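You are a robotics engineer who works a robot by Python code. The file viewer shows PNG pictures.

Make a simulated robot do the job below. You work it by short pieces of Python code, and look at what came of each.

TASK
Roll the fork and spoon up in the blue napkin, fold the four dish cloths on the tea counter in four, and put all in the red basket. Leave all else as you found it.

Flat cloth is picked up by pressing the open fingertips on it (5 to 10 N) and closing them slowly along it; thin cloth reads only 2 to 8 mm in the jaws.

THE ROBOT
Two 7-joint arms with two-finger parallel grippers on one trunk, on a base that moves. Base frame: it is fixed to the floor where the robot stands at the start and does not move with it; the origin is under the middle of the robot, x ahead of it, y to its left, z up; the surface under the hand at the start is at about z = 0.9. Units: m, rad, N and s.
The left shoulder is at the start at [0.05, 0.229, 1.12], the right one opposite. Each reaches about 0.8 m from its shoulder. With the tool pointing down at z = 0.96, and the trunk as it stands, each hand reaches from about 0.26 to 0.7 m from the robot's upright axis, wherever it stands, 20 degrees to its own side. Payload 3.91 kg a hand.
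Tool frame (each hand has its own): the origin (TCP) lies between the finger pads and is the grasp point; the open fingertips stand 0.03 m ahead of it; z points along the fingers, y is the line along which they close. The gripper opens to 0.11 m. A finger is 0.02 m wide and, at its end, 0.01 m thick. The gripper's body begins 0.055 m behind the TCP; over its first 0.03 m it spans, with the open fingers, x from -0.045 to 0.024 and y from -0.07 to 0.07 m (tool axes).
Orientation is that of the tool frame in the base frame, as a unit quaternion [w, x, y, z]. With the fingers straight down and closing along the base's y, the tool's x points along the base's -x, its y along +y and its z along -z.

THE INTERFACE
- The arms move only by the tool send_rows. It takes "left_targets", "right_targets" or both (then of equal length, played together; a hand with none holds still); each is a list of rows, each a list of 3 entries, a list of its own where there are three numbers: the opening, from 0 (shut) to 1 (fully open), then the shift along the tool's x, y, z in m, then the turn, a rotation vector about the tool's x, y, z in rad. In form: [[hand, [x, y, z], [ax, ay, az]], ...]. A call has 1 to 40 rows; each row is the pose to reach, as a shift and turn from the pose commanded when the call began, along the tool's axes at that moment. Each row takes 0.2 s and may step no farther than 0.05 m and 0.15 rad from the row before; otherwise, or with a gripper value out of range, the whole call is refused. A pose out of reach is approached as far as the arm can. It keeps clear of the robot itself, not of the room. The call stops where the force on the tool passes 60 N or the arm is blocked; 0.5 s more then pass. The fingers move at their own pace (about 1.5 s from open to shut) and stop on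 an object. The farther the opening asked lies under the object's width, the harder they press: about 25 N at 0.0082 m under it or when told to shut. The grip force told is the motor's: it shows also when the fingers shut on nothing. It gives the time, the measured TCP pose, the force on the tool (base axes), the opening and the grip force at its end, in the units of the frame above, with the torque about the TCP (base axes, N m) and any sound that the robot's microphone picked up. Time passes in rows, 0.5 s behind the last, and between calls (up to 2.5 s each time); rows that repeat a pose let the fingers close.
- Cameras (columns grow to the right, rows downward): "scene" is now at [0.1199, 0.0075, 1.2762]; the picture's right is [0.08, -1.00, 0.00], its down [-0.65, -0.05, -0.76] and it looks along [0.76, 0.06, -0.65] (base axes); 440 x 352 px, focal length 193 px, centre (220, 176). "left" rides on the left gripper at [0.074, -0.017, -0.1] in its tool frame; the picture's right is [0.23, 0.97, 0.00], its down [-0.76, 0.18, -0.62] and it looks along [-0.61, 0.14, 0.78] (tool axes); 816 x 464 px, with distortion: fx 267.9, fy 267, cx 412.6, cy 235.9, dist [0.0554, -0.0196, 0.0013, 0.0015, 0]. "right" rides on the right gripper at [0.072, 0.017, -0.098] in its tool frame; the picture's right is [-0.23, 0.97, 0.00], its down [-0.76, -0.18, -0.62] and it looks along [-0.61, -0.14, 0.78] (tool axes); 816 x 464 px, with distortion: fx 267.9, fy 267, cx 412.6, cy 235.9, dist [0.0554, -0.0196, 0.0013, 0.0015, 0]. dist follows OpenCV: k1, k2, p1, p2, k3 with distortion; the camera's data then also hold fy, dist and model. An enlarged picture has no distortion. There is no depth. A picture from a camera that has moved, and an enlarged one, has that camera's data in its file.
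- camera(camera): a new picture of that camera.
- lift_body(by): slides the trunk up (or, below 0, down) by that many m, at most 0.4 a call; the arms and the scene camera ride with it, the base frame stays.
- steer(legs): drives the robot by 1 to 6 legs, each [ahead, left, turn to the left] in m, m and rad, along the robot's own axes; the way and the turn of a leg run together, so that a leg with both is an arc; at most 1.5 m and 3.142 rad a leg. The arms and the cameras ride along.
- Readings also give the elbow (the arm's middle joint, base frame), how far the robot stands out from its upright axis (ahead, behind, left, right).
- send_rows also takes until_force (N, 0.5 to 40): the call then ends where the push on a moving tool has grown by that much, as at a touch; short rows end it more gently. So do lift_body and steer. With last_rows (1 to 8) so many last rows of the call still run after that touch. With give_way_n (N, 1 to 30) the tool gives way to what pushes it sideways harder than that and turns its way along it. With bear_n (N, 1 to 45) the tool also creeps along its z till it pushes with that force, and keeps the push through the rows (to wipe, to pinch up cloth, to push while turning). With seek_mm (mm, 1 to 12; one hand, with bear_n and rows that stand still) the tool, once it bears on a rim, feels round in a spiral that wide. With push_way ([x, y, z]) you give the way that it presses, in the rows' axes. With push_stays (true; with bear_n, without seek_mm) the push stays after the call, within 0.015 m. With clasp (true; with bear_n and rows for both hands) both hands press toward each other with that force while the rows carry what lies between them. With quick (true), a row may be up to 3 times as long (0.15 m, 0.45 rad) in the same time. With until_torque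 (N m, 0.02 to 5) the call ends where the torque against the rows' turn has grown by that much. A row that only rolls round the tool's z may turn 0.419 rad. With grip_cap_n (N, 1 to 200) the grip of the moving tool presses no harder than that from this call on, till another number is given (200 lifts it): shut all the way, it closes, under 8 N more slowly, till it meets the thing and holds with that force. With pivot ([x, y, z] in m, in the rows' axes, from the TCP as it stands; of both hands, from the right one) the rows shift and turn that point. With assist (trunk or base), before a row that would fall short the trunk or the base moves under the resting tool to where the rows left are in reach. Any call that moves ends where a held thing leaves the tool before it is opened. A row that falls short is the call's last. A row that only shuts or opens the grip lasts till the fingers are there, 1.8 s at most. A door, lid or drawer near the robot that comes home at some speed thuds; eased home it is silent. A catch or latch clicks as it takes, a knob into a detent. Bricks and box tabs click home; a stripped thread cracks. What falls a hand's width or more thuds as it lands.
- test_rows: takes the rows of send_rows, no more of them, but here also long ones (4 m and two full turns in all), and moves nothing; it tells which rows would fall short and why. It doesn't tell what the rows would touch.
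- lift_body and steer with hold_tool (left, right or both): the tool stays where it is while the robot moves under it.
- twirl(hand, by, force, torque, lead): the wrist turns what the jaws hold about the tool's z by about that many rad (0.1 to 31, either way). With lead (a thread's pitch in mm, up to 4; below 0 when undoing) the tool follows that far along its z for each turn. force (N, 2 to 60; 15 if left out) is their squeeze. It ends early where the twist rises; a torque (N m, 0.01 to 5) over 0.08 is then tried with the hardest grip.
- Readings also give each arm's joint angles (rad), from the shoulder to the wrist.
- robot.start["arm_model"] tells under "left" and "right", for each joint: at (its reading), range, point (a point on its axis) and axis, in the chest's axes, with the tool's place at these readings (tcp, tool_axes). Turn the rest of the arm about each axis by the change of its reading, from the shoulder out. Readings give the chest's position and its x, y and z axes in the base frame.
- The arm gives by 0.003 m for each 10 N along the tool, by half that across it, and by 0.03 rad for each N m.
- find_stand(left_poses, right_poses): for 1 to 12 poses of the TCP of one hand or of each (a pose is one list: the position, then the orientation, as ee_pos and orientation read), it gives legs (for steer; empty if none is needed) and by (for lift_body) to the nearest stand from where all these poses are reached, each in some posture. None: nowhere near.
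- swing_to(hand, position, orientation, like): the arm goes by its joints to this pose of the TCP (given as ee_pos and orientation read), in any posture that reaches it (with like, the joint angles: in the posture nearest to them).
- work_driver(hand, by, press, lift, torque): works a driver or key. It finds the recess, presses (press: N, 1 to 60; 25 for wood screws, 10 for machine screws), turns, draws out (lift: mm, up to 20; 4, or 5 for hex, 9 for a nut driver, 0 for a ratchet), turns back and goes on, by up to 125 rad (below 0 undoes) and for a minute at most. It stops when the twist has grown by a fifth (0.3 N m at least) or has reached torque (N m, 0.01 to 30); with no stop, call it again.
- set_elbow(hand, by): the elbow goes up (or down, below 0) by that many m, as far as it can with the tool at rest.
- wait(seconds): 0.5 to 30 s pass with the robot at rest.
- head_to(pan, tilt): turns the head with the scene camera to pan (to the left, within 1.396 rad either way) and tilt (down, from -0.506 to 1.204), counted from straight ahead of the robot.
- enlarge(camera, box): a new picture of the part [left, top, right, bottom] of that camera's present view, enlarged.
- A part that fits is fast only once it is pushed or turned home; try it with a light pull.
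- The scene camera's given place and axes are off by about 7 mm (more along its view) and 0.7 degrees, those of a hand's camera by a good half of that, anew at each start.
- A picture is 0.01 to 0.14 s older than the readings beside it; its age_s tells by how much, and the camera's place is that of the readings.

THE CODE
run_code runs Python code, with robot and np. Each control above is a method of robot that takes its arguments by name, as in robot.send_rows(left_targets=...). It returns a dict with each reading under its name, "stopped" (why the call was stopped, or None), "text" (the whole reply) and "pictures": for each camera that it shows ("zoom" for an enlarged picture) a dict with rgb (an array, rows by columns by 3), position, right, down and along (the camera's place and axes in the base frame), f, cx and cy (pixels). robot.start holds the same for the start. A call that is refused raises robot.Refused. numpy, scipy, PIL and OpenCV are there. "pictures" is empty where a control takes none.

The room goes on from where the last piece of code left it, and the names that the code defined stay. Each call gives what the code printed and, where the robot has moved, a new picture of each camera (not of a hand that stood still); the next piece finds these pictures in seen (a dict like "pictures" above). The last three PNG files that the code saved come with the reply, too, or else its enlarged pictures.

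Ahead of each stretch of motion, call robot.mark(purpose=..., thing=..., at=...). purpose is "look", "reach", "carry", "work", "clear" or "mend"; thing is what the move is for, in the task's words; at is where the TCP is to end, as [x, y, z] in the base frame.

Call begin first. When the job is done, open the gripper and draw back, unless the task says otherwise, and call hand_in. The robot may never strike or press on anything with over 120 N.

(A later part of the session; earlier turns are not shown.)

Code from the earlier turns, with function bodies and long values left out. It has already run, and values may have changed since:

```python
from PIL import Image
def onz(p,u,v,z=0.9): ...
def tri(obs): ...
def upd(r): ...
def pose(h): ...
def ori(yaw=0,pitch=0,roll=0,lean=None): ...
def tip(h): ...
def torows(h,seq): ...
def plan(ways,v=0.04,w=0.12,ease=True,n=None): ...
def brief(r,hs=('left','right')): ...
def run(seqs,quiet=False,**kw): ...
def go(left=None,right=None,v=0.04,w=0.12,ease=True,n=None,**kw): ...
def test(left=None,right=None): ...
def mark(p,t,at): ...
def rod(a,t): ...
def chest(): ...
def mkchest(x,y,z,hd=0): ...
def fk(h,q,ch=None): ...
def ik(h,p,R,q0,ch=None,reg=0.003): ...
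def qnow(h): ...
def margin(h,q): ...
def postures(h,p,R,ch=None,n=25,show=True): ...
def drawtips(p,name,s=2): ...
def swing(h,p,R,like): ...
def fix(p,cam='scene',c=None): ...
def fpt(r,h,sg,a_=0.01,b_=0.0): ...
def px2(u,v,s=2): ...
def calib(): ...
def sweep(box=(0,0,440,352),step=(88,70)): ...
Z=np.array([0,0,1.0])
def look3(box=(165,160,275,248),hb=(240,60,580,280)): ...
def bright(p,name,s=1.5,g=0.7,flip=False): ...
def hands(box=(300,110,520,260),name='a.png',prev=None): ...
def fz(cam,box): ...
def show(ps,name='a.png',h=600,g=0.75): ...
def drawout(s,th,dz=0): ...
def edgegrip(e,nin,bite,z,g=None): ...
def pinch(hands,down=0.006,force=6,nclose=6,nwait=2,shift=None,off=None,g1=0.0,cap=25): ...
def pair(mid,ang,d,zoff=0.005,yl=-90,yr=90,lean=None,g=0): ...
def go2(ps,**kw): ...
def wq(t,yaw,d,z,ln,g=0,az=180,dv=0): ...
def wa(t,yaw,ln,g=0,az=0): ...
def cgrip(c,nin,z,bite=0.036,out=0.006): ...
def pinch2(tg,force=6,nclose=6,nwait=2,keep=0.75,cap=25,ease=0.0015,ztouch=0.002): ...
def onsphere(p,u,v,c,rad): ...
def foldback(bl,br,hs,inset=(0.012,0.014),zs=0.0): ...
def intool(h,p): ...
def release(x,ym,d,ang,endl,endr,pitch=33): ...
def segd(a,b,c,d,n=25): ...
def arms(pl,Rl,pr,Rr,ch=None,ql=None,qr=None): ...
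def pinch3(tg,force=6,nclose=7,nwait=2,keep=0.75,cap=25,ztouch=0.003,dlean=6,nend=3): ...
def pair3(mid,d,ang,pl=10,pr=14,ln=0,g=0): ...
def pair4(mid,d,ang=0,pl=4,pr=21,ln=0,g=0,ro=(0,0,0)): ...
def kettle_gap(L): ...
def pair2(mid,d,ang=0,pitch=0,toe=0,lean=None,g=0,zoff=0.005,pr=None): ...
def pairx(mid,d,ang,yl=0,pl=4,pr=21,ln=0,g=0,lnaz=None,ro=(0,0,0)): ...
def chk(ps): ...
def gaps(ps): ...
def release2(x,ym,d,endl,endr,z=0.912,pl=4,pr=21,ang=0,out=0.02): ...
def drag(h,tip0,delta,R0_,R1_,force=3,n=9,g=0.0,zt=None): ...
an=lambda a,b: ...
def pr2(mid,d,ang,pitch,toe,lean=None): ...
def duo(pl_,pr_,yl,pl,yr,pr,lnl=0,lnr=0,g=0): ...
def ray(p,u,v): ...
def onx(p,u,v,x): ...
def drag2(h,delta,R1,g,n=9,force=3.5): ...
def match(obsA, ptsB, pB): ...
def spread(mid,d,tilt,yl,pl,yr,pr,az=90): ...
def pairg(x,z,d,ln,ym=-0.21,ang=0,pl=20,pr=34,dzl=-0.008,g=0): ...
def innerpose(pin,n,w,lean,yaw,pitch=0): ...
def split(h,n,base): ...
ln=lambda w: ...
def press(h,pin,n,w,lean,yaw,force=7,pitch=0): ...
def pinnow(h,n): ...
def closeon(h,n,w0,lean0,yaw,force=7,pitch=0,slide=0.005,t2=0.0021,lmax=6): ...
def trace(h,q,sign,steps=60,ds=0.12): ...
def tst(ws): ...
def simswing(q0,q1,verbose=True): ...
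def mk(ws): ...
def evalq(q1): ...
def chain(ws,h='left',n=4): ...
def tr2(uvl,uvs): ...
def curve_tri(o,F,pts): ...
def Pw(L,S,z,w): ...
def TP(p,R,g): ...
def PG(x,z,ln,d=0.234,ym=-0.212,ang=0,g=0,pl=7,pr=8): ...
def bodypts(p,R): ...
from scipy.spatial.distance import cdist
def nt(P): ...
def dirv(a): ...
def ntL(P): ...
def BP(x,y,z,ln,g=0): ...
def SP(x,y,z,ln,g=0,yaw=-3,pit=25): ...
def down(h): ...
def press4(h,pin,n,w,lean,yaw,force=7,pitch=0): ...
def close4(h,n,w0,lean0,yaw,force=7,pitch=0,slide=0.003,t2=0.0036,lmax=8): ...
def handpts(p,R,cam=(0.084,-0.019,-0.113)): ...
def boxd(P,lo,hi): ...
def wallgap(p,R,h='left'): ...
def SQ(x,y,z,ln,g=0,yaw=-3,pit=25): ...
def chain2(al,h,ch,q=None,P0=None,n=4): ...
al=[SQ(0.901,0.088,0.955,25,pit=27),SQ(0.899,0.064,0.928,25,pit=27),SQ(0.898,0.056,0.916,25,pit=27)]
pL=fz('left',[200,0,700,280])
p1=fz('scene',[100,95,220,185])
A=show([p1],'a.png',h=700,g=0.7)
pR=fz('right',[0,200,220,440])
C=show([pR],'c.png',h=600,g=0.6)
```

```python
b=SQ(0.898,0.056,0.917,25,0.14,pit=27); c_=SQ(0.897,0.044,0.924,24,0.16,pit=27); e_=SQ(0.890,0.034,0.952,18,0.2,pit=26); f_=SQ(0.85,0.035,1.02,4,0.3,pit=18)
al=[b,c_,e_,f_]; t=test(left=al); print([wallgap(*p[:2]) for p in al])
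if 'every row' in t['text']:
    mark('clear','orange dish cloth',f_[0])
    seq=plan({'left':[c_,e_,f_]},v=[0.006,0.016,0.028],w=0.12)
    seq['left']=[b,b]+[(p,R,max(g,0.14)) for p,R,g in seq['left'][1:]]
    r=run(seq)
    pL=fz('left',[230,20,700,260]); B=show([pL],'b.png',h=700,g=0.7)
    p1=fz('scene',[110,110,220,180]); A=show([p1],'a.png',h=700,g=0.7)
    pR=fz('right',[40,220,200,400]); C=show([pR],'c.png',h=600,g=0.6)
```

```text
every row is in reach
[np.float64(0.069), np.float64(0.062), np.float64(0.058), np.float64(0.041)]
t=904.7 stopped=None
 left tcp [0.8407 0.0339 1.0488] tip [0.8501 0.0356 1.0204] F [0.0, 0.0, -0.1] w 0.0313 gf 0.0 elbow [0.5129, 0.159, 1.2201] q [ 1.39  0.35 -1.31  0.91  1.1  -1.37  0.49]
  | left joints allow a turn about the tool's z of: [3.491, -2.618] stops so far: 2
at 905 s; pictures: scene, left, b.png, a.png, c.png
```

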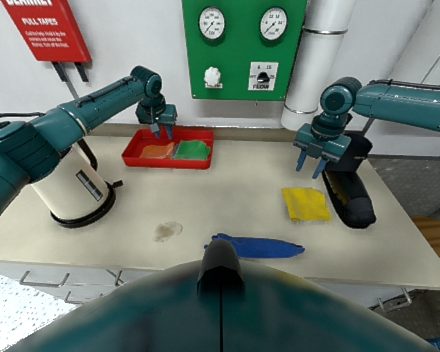

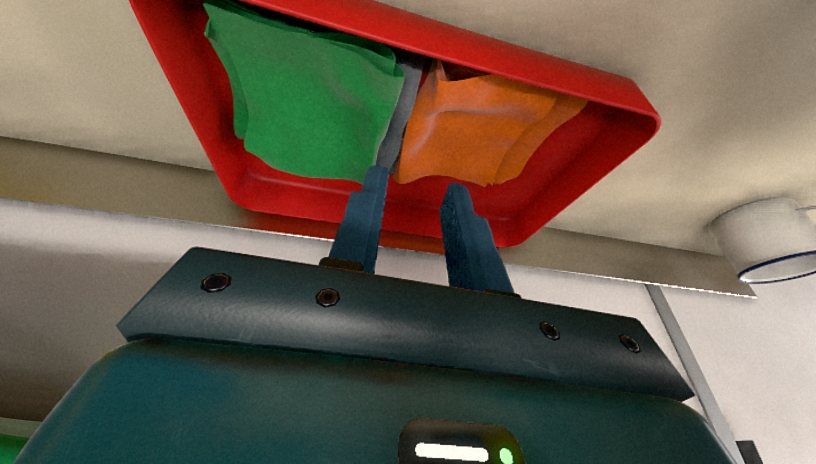

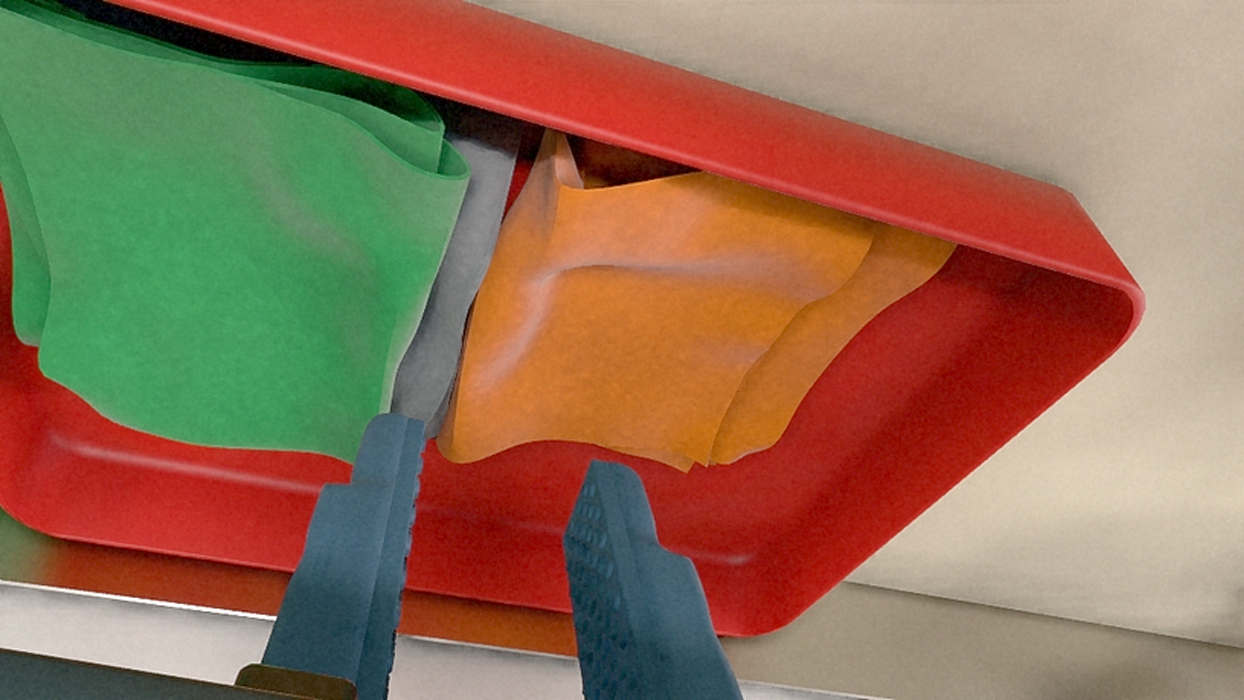

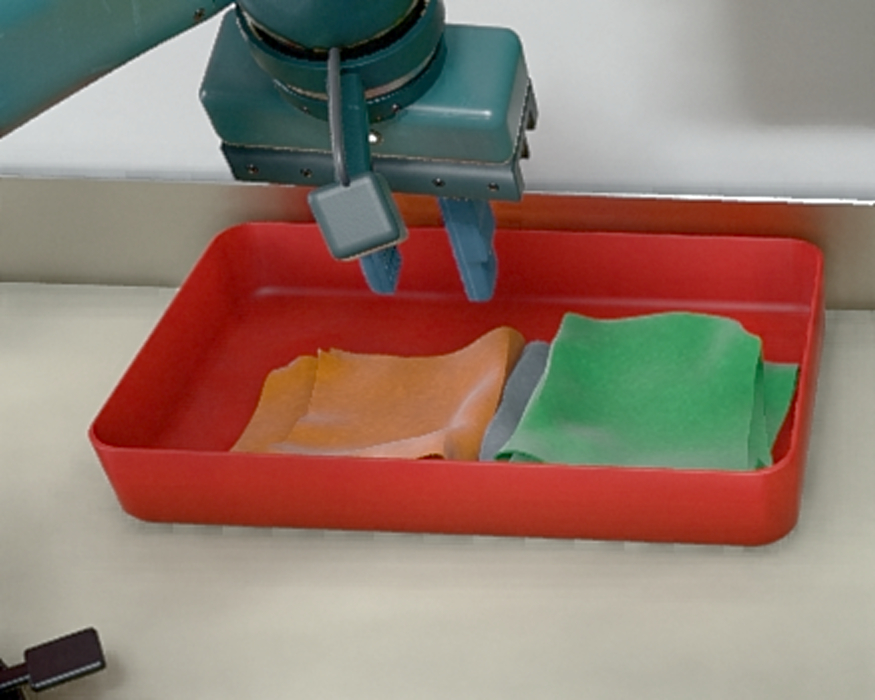

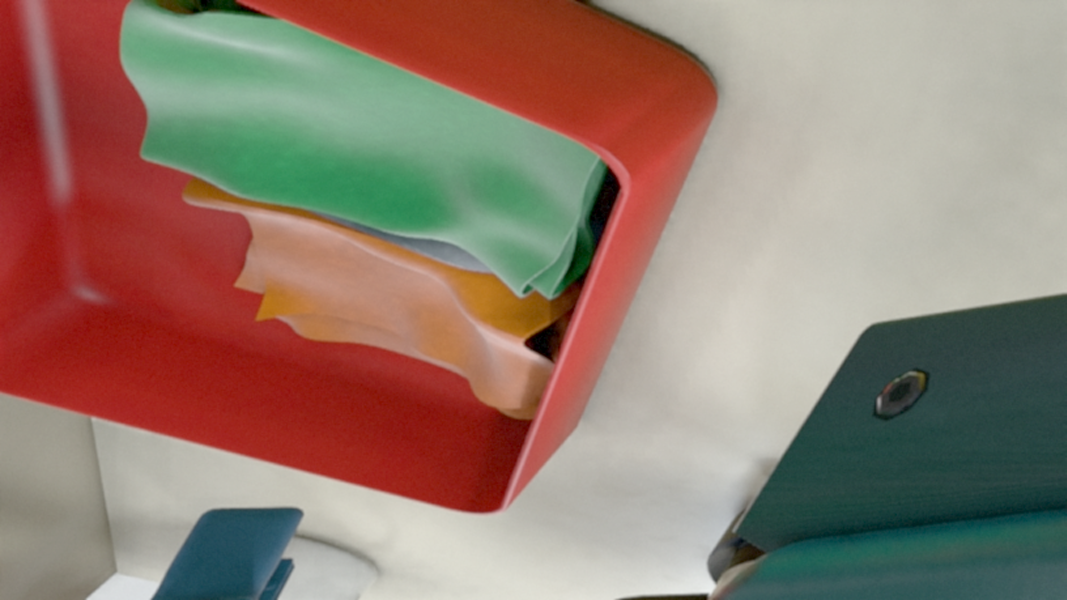

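```python
for nm,o in (('loop top',[B(558,186),C(523,342),A(443,456)]),('spine far',[B(450,455),C(185,195),A(510,329)]),('top far corner',[B(688,471),C(236,286),A(335,348)]),('2nd far corner',[B(708,465),C(257,320),A(319,348)])):
    X,e=tri(o); print(nm,np.round(X,4),np.round(e,4))
for nm,uv,z in (('top hem near',(872,238),0.908),('top hem mid',(770,345),0.906),('bot hem near',(957,246),0.90),('bot hem mid',(840,350),0.90),('bot far',(775,443),0.90),('spine base',(503,225),0.903),('green spine',(468,178),0.92),('green top hem',(50,270),0.915),('green bot hem',(12,300),0.905)):
    print(nm,np.round(onz(*B(*uv),z),3))
```

```text
loop top [0.8338 0.0486 0.9291] [0.0016 0.0012 0.001 ]
spine far [0.9452 0.0349 0.9203] [0.0005 0.0003 0.0004]
top far corner [0.9526 0.1359 0.9029] [0.003  0.0016 0.0017]
2nd far corner [0.9375 0.1372 0.9136] [0.0026 0.0022 0.0007]
top hem near [0.845 0.151 0.908]
top hem mid [0.888 0.14  0.906]
bot hem near [0.847 0.184 0.9  ]
bot hem mid [0.89 0.17 0.9 ]
bot far [0.937 0.169 0.9  ]
spine base [0.863 0.04  0.903]
green spine [0.842 0.027 0.92 ]
green top hem [ 0.892 -0.095  0.915]
green bot hem [ 0.913 -0.116  0.905]
at 905 s; pictures: none, as the robot has not moved
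```

```python
al=[SQ(0.866,0.030,0.952,2,0,pit=20),SQ(0.868,0.040,0.927,0,0,pit=20),SQ(0.869,0.060,0.913,0,0,pit=20),SQ(0.871,0.088,0.910,0,0,pit=21),SQ(0.872,0.112,0.912,2,0,pit=21),SQ(0.862,0.112,0.955,5,0,pit=20),SQ(0.835,0.06,1.02,3,0.2,pit=17)]
chain2(al,'left',None); t=test(left=al)
if 'every row' in t['text']:
    mark('work','orange dish cloth',al[4][0])
    r=go(left=al,v=[0.02,0.012,0.01,0.012,0.012,0.02,0.03],w=0.1)
    pL=fz('left',[230,20,700,260]); B=show([pL],'b.png',h=700,g=0.7)
    p1=fz('scene',[110,110,220,180]); A=show([p1],'a.png',h=700,g=0.7)
    pR=fz('right',[40,220,200,400]); C=show([pR],'c.png',h=600,g=0.6)
```

```text
[ 1.29  0.27 -1.32  0.73  1.09 -1.18  0.42] 0.0 [0.512 0.136 1.19 ] 0.137
[ 1.25  0.26 -1.3   0.66  1.12 -1.11  0.35] 0.0 [0.51  0.134 1.18 ] 0.126
[ 1.23  0.27 -1.29  0.61  1.13 -1.07  0.29] 0.0 [0.507 0.137 1.174] 0.114
[ 1.22  0.32 -1.27  0.61  1.15 -1.04  0.24] 0.0 [0.503 0.151 1.172] 0.095
[ 1.23  0.34 -1.28  0.59  1.14 -1.05  0.21] 0.0 [0.502 0.158 1.175] 0.085
[ 1.28  0.43 -1.31  0.8   1.1  -1.18  0.33] 0.0 [0.499 0.182 1.192] 0.095
[ 1.37  0.45 -1.29  1.01  1.13 -1.39  0.48] 0.0 [0.502 0.188 1.217] 0.133
every row is in reach
t=908.9 stopped=None
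 left tcp [0.8265 0.0588 1.0486] tip [0.8353 0.0598 1.0199] F [0.1, -0.1, 0.1] w 0.0221 gf 0.1 elbow [0.5031, 0.1878, 1.2192] q [ 1.38  0.44 -1.31  1.01  1.15 -1.39  0.48]
  | left joints allow a turn about the tool's z of: [3.491, -2.618] stops so far: 2
at 909 s; pictures: scene, left, b.png, a.png, c.png
```

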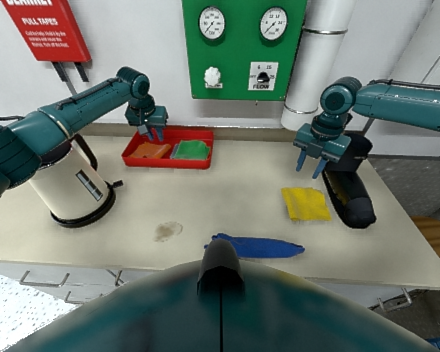

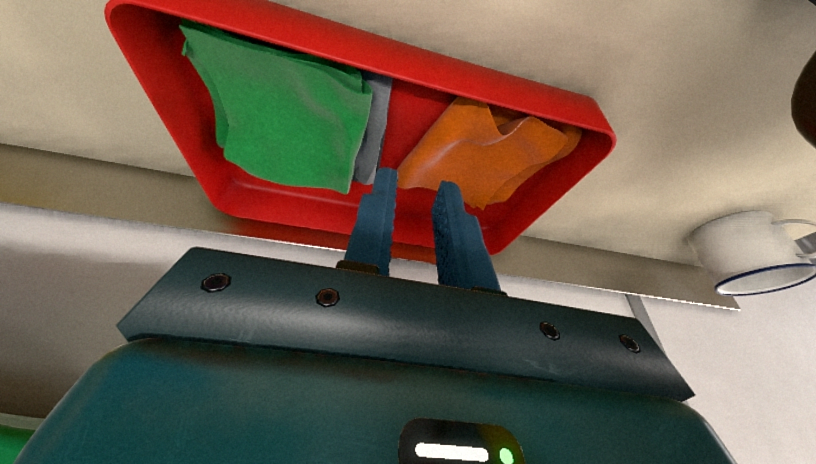

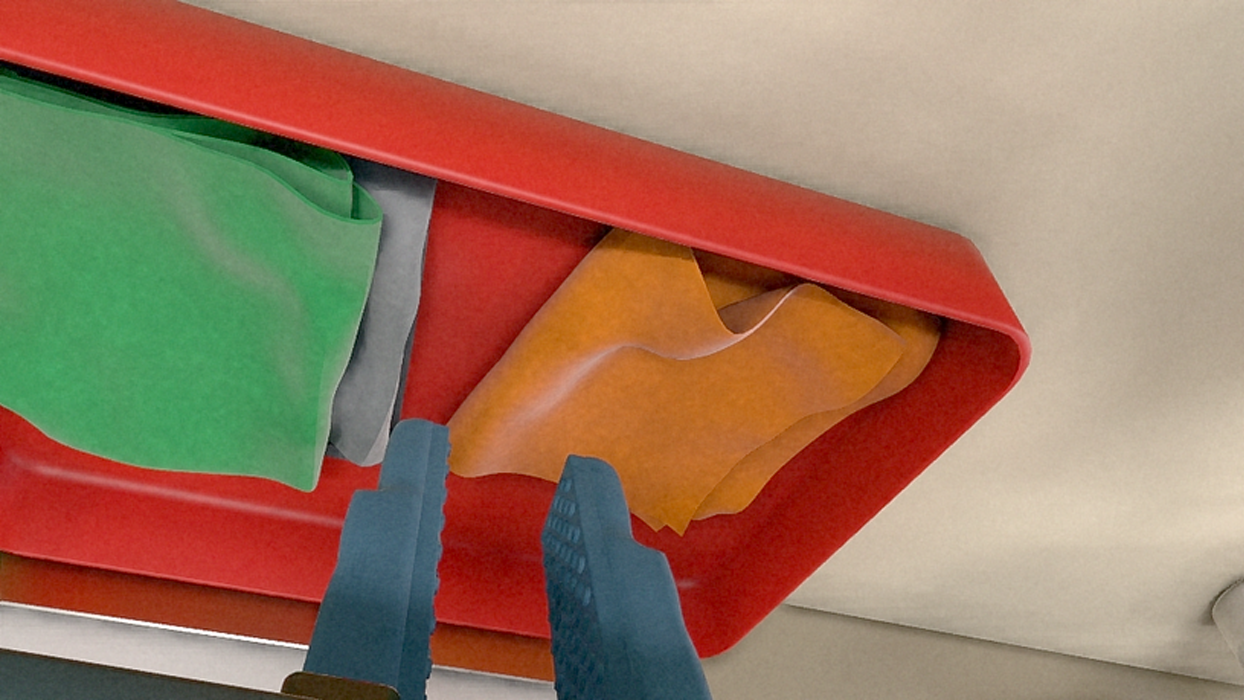

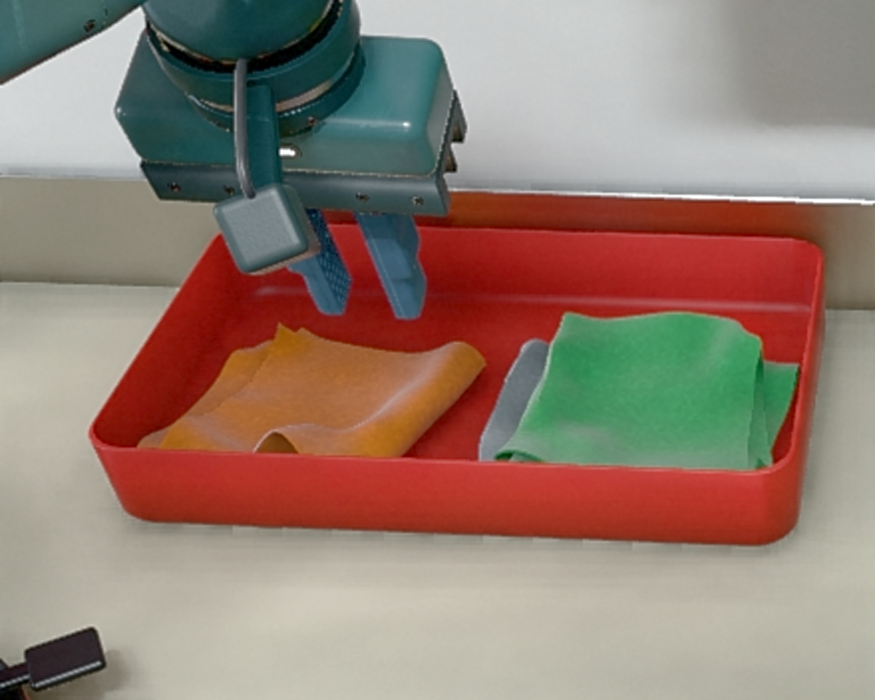

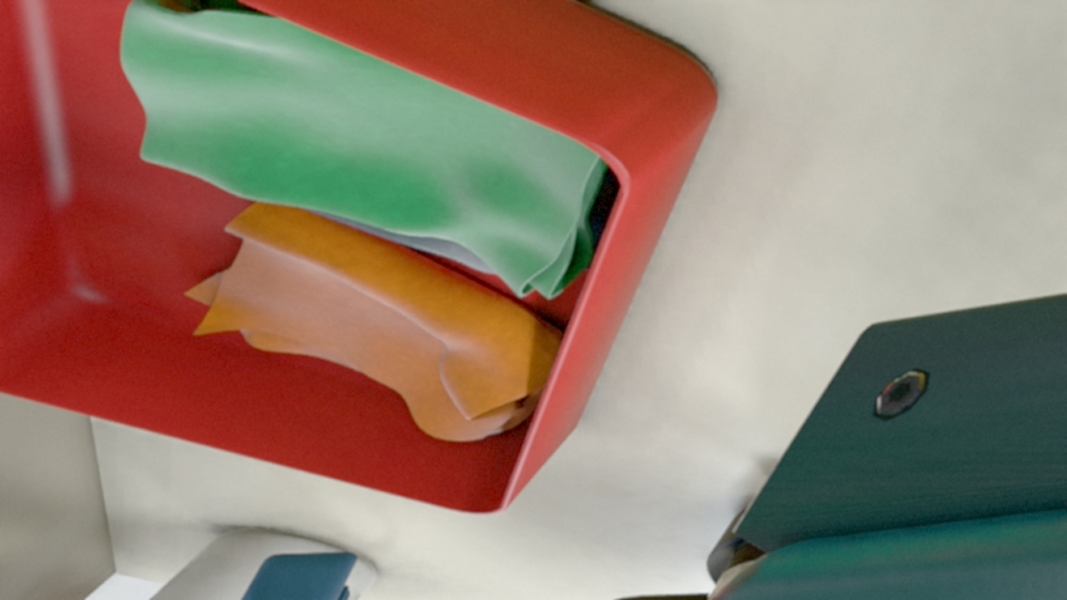

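```python
for nm,o in (('ridge',[B(738,335),C(470,418),A(272,432)]),('ridge2',[B(630,346),C(445,345)]),('spine far',[B(452,470),C(226,229),A(484,362)]),('top far',[B(657,531),C(186,294),A(300,327)]),('2nd far',[B(682,535),C(194,334),A(280,323)])):
    X,e=tri(o); print(nm,np.round(X,4),np.round(e,4))
for nm,uv,z in (('top near corner',(905,345),0.908),('top hem mid',(780,435),0.906),('bot hem near',(943,325),0.905),('bot hem mid',(800,455),0.90),('spine near',(612,230),0.903),('spine mid',(520,335),0.903),('ridge foot',(805,285),0.905),('ridge foot2',(692,250),0.905)):
    print(nm,np.round(onz(*B(*uv),z),3))
```

```text
ridge [0.8494 0.1342 0.9297] [0.0025 0.0024 0.001 ]
ridge2 [0.871  0.11   0.9132] [0.0018 0.0018]
spine far [0.9357 0.0543 0.9143] [0.0055 0.0038 0.0089]
top far [0.971  0.1577 0.9028] [0.003  0.0019 0.0012]
2nd far [0.9578 0.1624 0.9153] [0.0028 0.0017 0.0011]
top near corner [0.86  0.204 0.908]
top hem mid [0.907 0.183 0.906]
bot hem near [0.852 0.214 0.905]
bot hem mid [0.921 0.201 0.9  ]
spine near [0.841 0.095 0.903]
spine mid [0.883 0.075 0.903]
ridge foot [0.847 0.161 0.905]
ridge foot2 [0.842 0.121 0.905]
at 909 s; pictures: none, as the robot has not moved
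```

```python
al=[SQ(0.856,0.14,0.965,7,0,pit=19),SQ(0.859,0.138,0.93,6,0,pit=19),SQ(0.860,0.124,0.912,4,0,pit=19)]
chain2(al,'left',None); t=test(left=al)
if 'every row' in t['text']:
    mark('work','orange dish cloth',al[2][0])
    r=go(left=al,v=[0.03,0.014,0.009],w=0.1,quiet=True)
    P=SQ(0.860,0.122,0.906,3,0,pit=19)
    r=run({'left':[P]*4},bear_n=6,push_way=down('left'))
    r=drag2('left',(0.003,-0.032,0),ori(-3,19.5,lean=(87,3)),0,n=6,force=4)
    t0=tip('left')
    r=go(left=[SQ(t0[0]-0.004,t0[1],0.945,3,0,pit=19),SQ(0.835,0.06,1.02,3,0.2,pit=17)],v=[0.015,0.03])
    pL=fz('left',[230,20,700,260]); B=show([pL],'b.png',h=700,g=0.7)
    p1=fz('scene',[110,110,220,180]); A=show([p1],'a.png',h=700,g=0.7)
    pR=fz('right',[40,220,200,400]); C=show([pR],'c.png',h=600,g=0.6)
```

```text
[ 1.31  0.48 -1.34  0.83  1.11 -1.21  0.31] 0.0 [0.494 0.197 1.2  ] 0.088
[ 1.26  0.43 -1.33  0.72  1.12 -1.13  0.26] 0.0 [0.496 0.183 1.185] 0.078
[ 1.23  0.39 -1.32  0.67  1.14 -1.09  0.25] 0.0 [0.498 0.171 1.177] 0.079
every row is in reach
t=912.2 stopped=None
 left tcp [0.8498 0.1206 0.9307] tip [0.8598 0.1214 0.9024] F [-0.3, 0.7, 4.4] w 0.0000 gf 18.6 elbow [0.4971, 0.167, 1.169] q [ 1.2   0.37 -1.26  0.63  1.12 -1.08  0.22]
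  | left joints allow a turn about the tool's z of: [3.142, -2.793] stops so far: 2
t=913.8 stopped=None
 left tcp [0.8533 0.0885 0.9308] tip [0.8633 0.0896 0.9025] F [0.0, 1.0, 4.0] w 0.0000 gf 19.9 elbow [0.5029, 0.148, 1.169] q [ 1.21  0.31 -1.27  0.62  1.08 -1.08  0.28]
  | left joints allow a turn about the tool's z of: [3.316, -2.793] stops so far: 2
t=915.6 stopped=None
 left tcp [0.8254 0.059  1.0471] tip [0.8343 0.06   1.0185] F [0.1, -0.2, 0.1] w 0.0223 gf 0.1 elbow [0.5009, 0.1881, 1.2122] q [ 1.35  0.45 -1.26  1.02  1.1  -1.4   0.48]
  | left joints allow a turn about the tool's z of: [3.491, -2.618] stops so far: 2
at 916 s; pictures: scene, b.png, a.png, c.png
```

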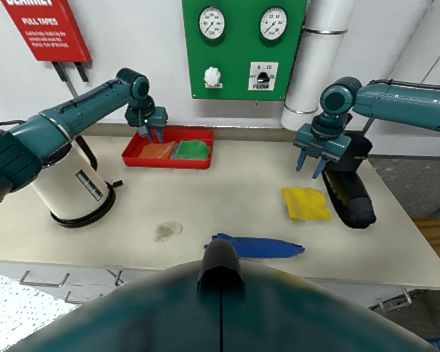

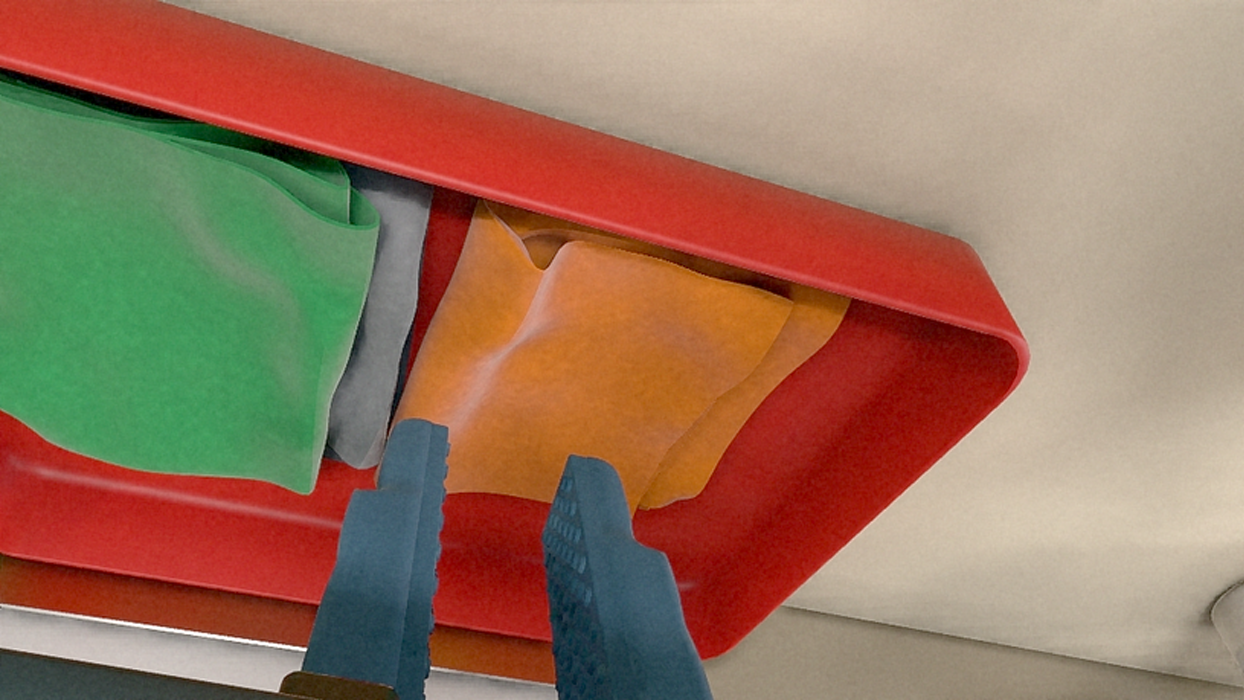

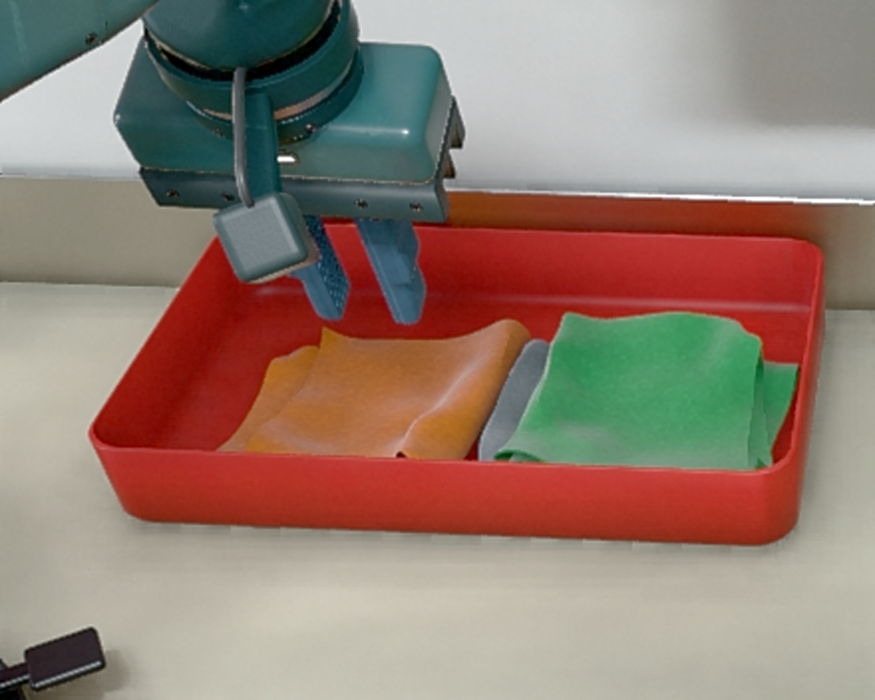

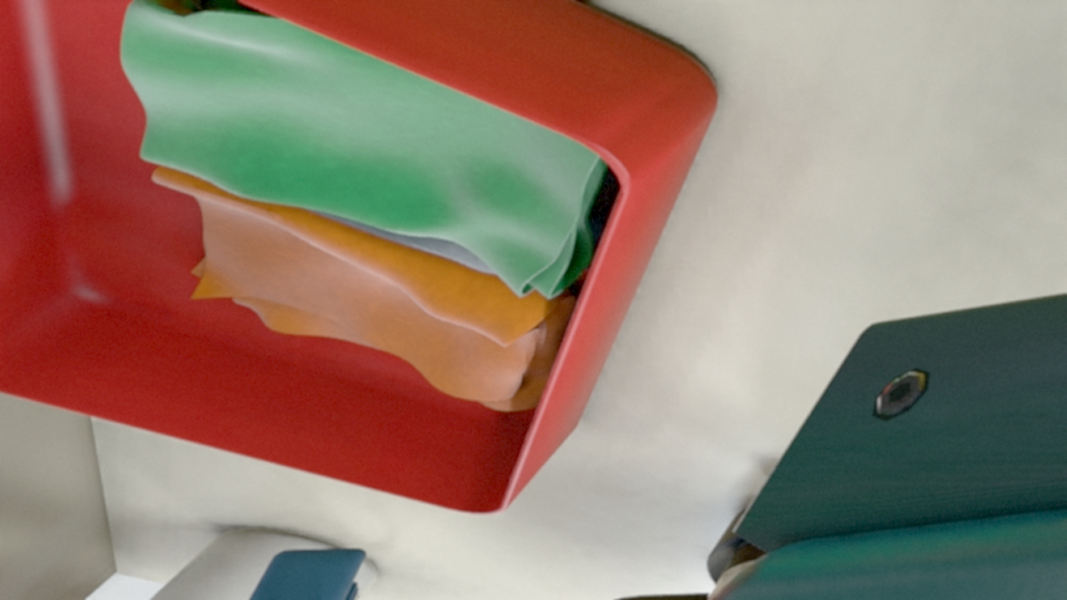

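```python
Rd=ori(96,0); Ra=TP((0.652,-0.408,0.945),ori(100,0),0.58); Rb=TP((0.650,-0.408,0.915),Rd,0.6)
La=TP((0.76,-0.03,1.02),ori(-2,20),0.35); Lb=TP((0.70,-0.11,1.0),ori(-1,22),0.42)
print(gaps([(La,Ra),(Lb,Rb)]),np.round(Rb[0]+Rd.apply([0.082,0.019,-0.111]),3))
mark('reach','yellow dish cloth',Rb[0])
r=go(left=[La,Lb],right=[Ra,Rb],v=[0.03,0.025],w=0.12,quiet=True)
P=TP((0.650,-0.408,0.906),Rd,0.6)
r=run({'right':[P]*4},bear_n=6)
pR=fz('right',[200,20,660,280]); C=show([pR],'c.png',h=500,g=0.6)
```

```text
[(np.float64(0.384), np.float64(0.138), np.float64(0.0)), (np.float64(0.3), np.float64(0.14), np.float64(0.0))] [ 0.64  -0.492  1.056]
t=919.1 stopped=None
 right tcp [ 0.6501 -0.4069  0.9344] tip [ 0.65   -0.4071  0.9044] F [-0.4, 0.1, 5.5] w 0.0660 gf 0.2 elbow [0.4452, -0.5959, 1.2329] q [ 1.43  0.8  -1.84  1.59  1.46 -1.22 -0.86]
  | right joints allow a turn about the tool's z of: [3.84, -2.094] stops so far: 2
at 919 s; pictures: scene, right, left, c.png
```

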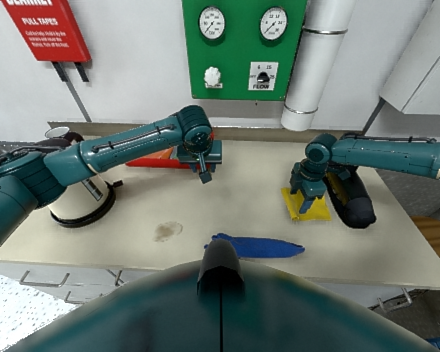

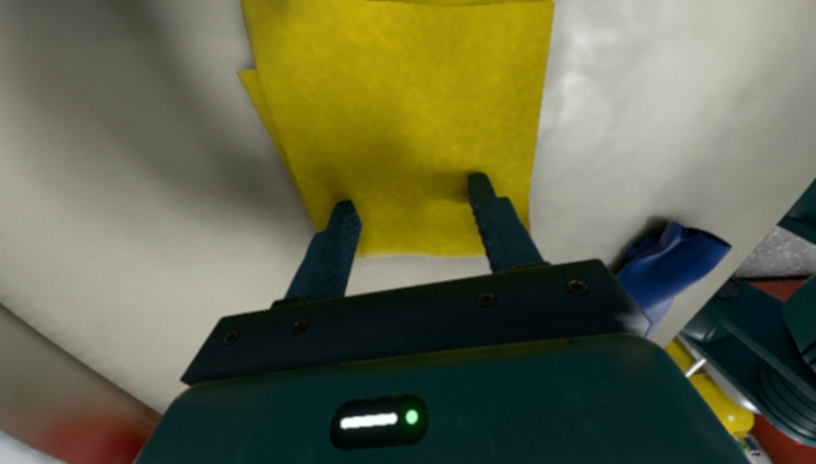

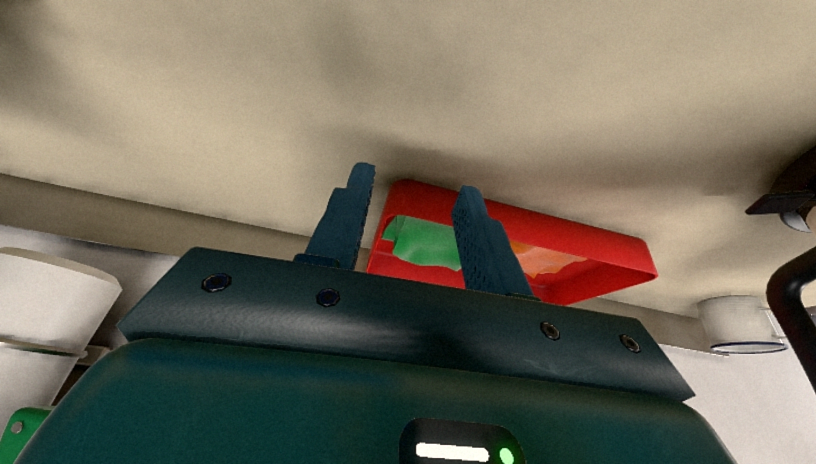

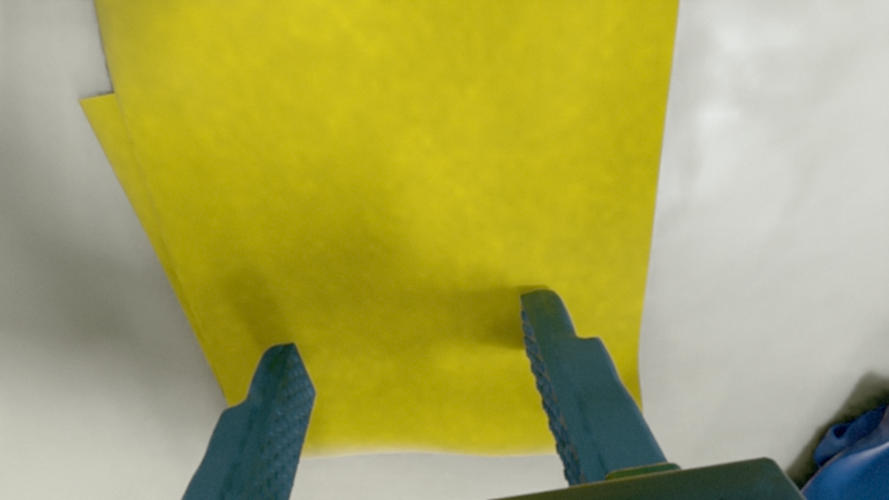

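```python
mark('carry','yellow dish cloth',(0.665,-0.317,0.934))
r=drag2('right',(0.015,0.09,0),Rd,0.6,n=8,force=6)
t0=tip('right')
Rw=TP((0.56,-0.45,1.03),ori(90,5),0.68)
mark('clear','yellow dish cloth',Rw[0])
r=go(right=[TP(t0+np.array([0,-0.002,0.045]),Rd,0.6),TP((0.62,-0.38,1.0),ori(93,3),0.64),Rw],v=[0.02,0.035,0.035])
p1=fz('scene',[220,160,320,240]); A=show([p1],'a.png',h=700,g=0.8)
pLr=robot.camera(camera='left')['pictures']['left']; Image.fromarray(pLr['rgb']).save('b.png')
```

```text
t=921.1 stopped=None
 right tcp [ 0.6654 -0.3177  0.9343] tip [ 0.6653 -0.3177  0.9043] F [0.3, -0.6, 4.9] w 0.0658 gf 0.1 elbow [0.4859, -0.5382, 1.2199] q [ 1.4   0.57 -1.79  1.49  1.45 -1.25 -0.72]
  | right joints allow a turn about the tool's z of: [3.665, -2.269] stops so far: 2
t=923.5 stopped=None
 right tcp [ 0.5577 -0.4532  1.0564] tip [ 0.5579 -0.4505  1.0265] F [0.0, 0.6, 0.4] w 0.0759 gf 0.1 elbow [0.337, -0.6739, 1.2689] q [ 1.61  1.25 -1.69  2.06  1.6  -1.42 -0.76]
  | right joints allow a turn about the tool's z of: [3.665, -2.094] stops so far: 2
at 924 s; pictures: scene, right, a.png, b.png
```

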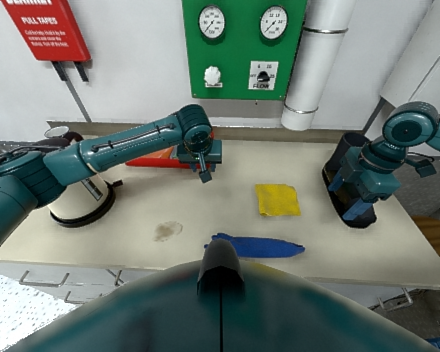

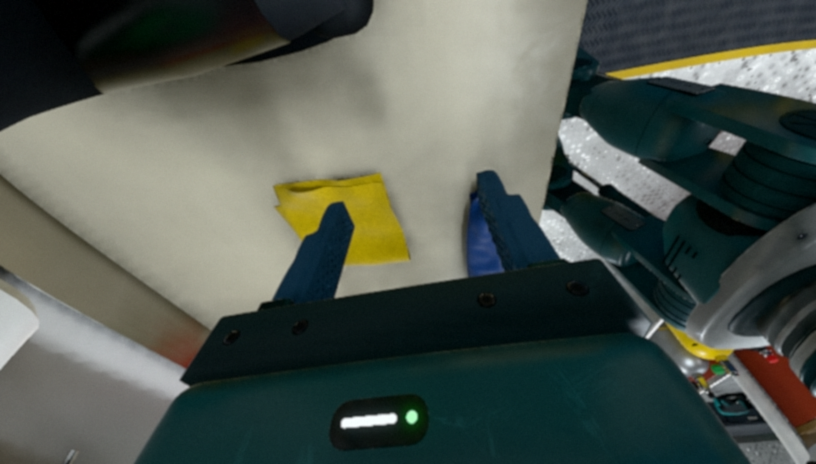

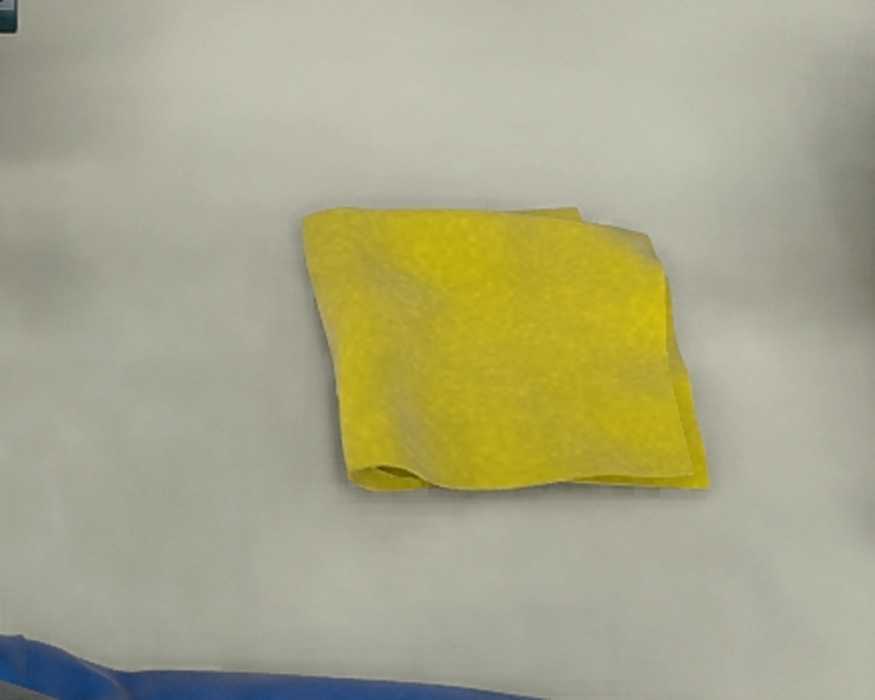

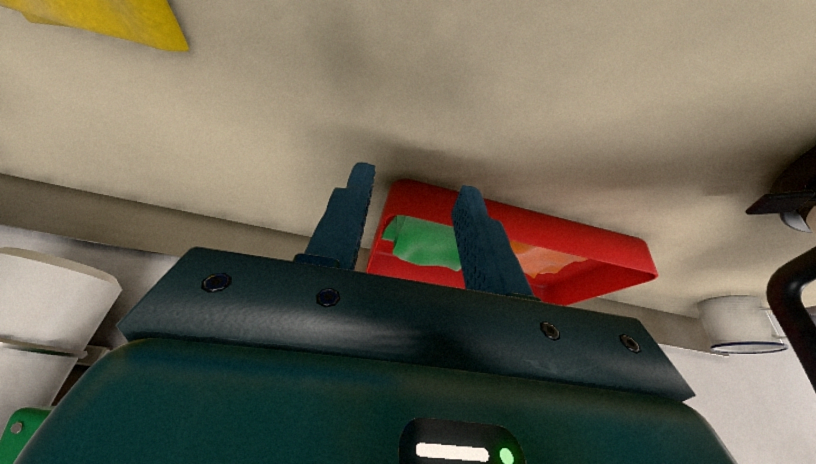

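```python
pR=fz('right',[250,150,440,285]); C=show([pR],'c.png',h=600,g=0.6)
for nm,uv,z in (('near',(347,476),0.903),('mid',(333,350),0.903),('far',(303,220),0.903),('botFar',(578,209),0.895),('topFar',(650,235),0.905),('botNear',(710,489),0.895),('topNear',(693,476),0.9)): print('yellow',nm,np.round(onz(*A(*uv),z),4))
```

```text
yellow near [ 0.6027 -0.2807  0.903 ]
yellow mid [ 0.6572 -0.2831  0.903 ]
yellow far [ 0.721  -0.2798  0.903 ]
yellow botFar [ 0.7342 -0.3949  0.895 ]
yellow topFar [ 0.712  -0.4156  0.905 ]
yellow botNear [ 0.6027 -0.4108  0.895 ]
yellow topNear [ 0.6049 -0.4039  0.9   ]
at 924 s; pictures: c.png
```

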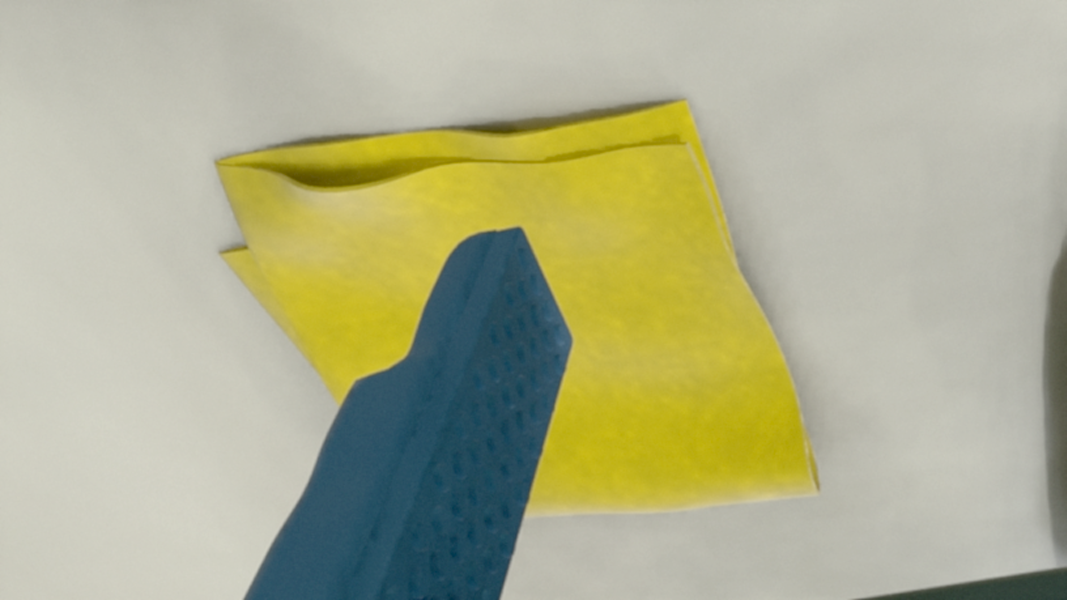

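```python
yawL=0; pitL=26; nL=dirv(-90); wL=0.049; tL=dirv(0)
sp=np.array([0.666,-0.2815,0.901]); pin=sp+nL*0.034
P1=innerpose(pin+0.07*Z+np.array([0,0.03,0]),nL,wL,2,yawL,25); P2=innerpose(pin+0.032*Z,nL,wL,3.6,yawL,pitL); P3=innerpose(pin,nL,wL,3.6,yawL,pitL); P4=innerpose(pin,nL,0,8,yawL,pitL)
Rn=(pose('right')[0],pose('right')[1],0); al=[P1,P2,P3,P4]
print(gaps([(p,Rn) for p in al]),[round(cdist(handpts(*p[:2]),handpts(*Rn[:2],(0.082,0.019,-0.111))).min(),3) for p in al])
t=test(left=al); chain2(al,'left',None)
```

```text
[(np.float64(0.213), np.float64(0.217), np.float64(0.0)), (np.float64(0.197), np.float64(0.241), np.float64(0.0)), (np.float64(0.209), np.float64(0.245), np.float64(0.0)), (np.float64(0.201), np.float64(0.255), np.float64(0.0))] [np.float64(0.088), np.float64(0.073), np.float64(0.092), np.float64(0.08)]
every row is in reach
[ 1.18 -0.04 -1.43  1.41  0.73 -1.55  1.4 ] 0.0 [0.506 0.038 1.153] 0.217
[ 1.12 -0.13 -1.48  1.27  0.67 -1.43  1.42] 0.0 [0.495 0.012 1.137] 0.241
[ 1.08 -0.14 -1.52  1.21  0.63 -1.37  1.42] 0.0 [0.487 0.009 1.124] 0.245
[ 1.06 -0.17 -1.5   1.17  0.62 -1.3   1.44] 0.0 [ 4.840e-01 -1.000e-03  1.122e+00] 0.255
at 924 s; pictures: scene
```

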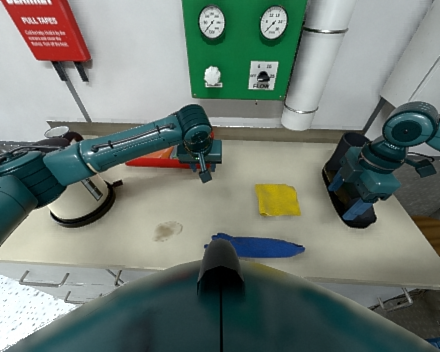

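```python
mark('reach','yellow dish cloth',P3[0])
r=go(left=[P1,P2],v=[0.038,0.02],w=0.12)
pL=fz('left',[200,0,620,260]); B=show([pL],'b.png',h=600,g=0.8)
```

```text
t=925.6 stopped=None
 left tcp [ 0.654  -0.2898  0.9579] tip [ 0.6673 -0.2914  0.9311] F [-0.1, -0.1, -0.1] w 0.0484 gf 0.1 elbow [0.494, 0.0111, 1.14] q [ 1.12 -0.13 -1.49  1.26  0.66 -1.43  1.43]
  | left joints allow a turn about the tool's z of: [4.712, -2.094] stops so far: 2
at 926 s; pictures: scene, left, b.png
```

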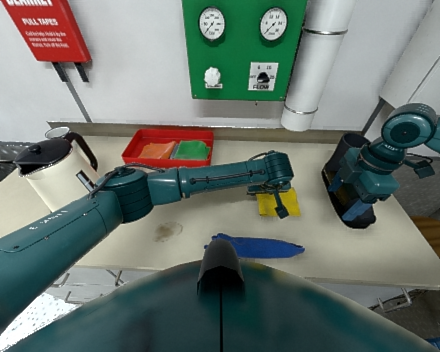

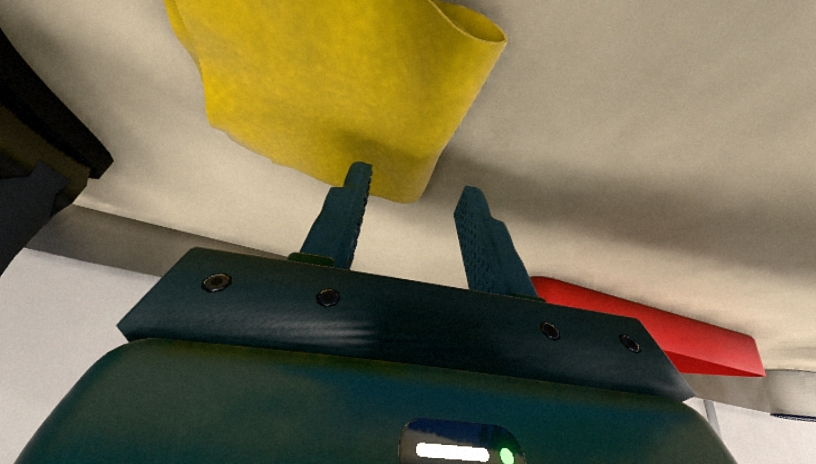

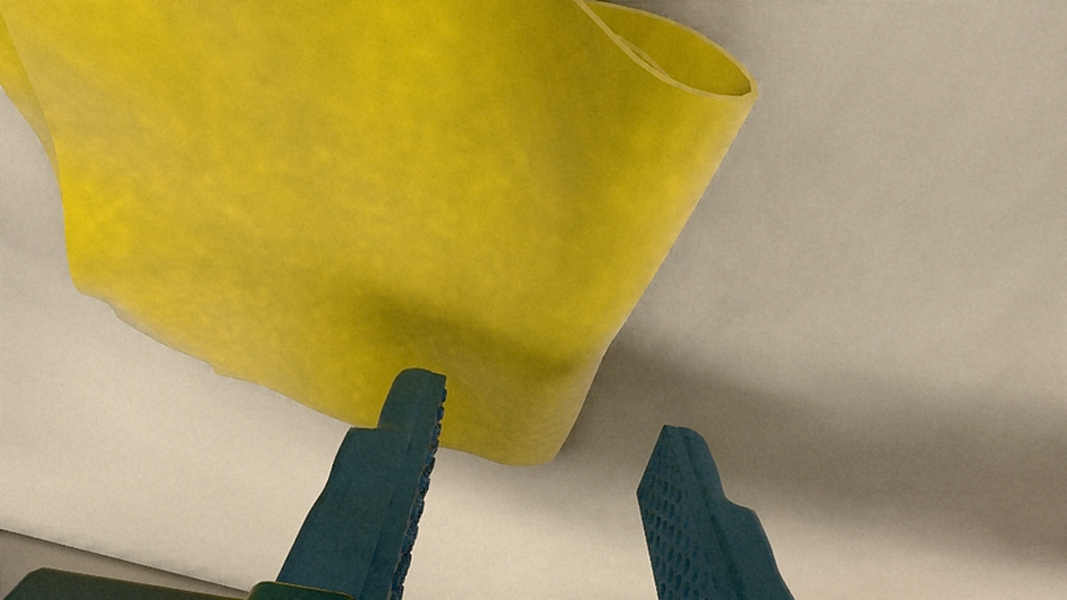

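```python
for nm,uv,z in (('near',(756,88),0.904),('a',(680,230),0.904),('mid',(605,355),0.904),('far',(558,455),0.904)):
    print(nm,*ntL(onz(*B(*uv),z)))
p2=fz('left',[400,0,520,70]); B2=show([p2],'b.png',h=600,g=0.9)
```

```text
near [ 0.5978 -0.2766] out 0.0389 t -0.0682
a [ 0.6251 -0.2778] out 0.0377 t -0.0409
mid [ 0.6638 -0.2812] out 0.0343 t -0.0022
far [ 0.7124 -0.2819] out 0.0336 t 0.0464
at 926 s; pictures: b.png
```

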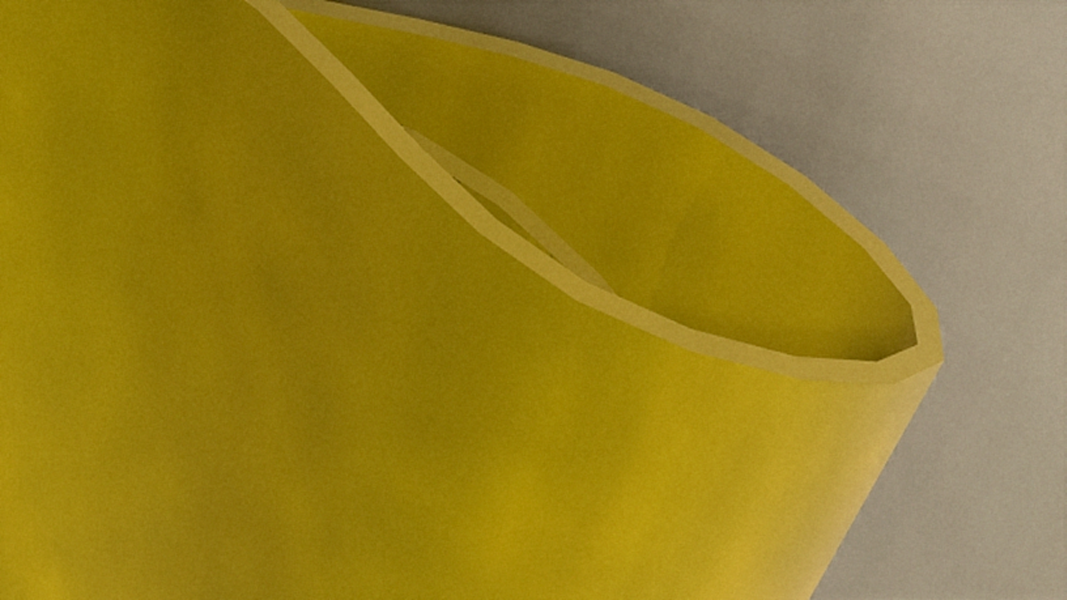

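```python
wL=0.054; pin=pin+0.005*nL-0.002*tL
cop=press4('left',pin,nL,wL,3.2,yawL,pitch=pitL)
ln=3.2 if abs(cop)<0.02 else (4.4 if cop>0 else 2.4)
r=close4('left',nL,wL,ln,yawL,pitch=pitL,t2=0.0032)
pL=fz('left',[200,0,620,260]); B=show([pL],'b.png',h=600,g=0.9)
pR=fz('right',[250,150,440,285]); C=show([pR],'c.png',h=500,g=0.7)
```

```text
F [-0.6, 0.9, 7.0] cop -0.0251 tip [ 0.66401342 -0.29371027  0.90200359] None
t=929.2 stopped=None
 left tcp [ 0.6505 -0.3143  0.9288] tip [ 0.6635 -0.3183  0.9021] F [0.5, 1.2, 6.7] w 0.0037 gf 25.3 elbow [0.4818, -0.0019, 1.1209] q [ 1.05 -0.18 -1.48  1.17  0.61 -1.3   1.43]
  | left joints allow a turn about the tool's z of: [4.712, -1.92] stops so far: 2
at 929 s; pictures: scene, left, b.png, c.png
```

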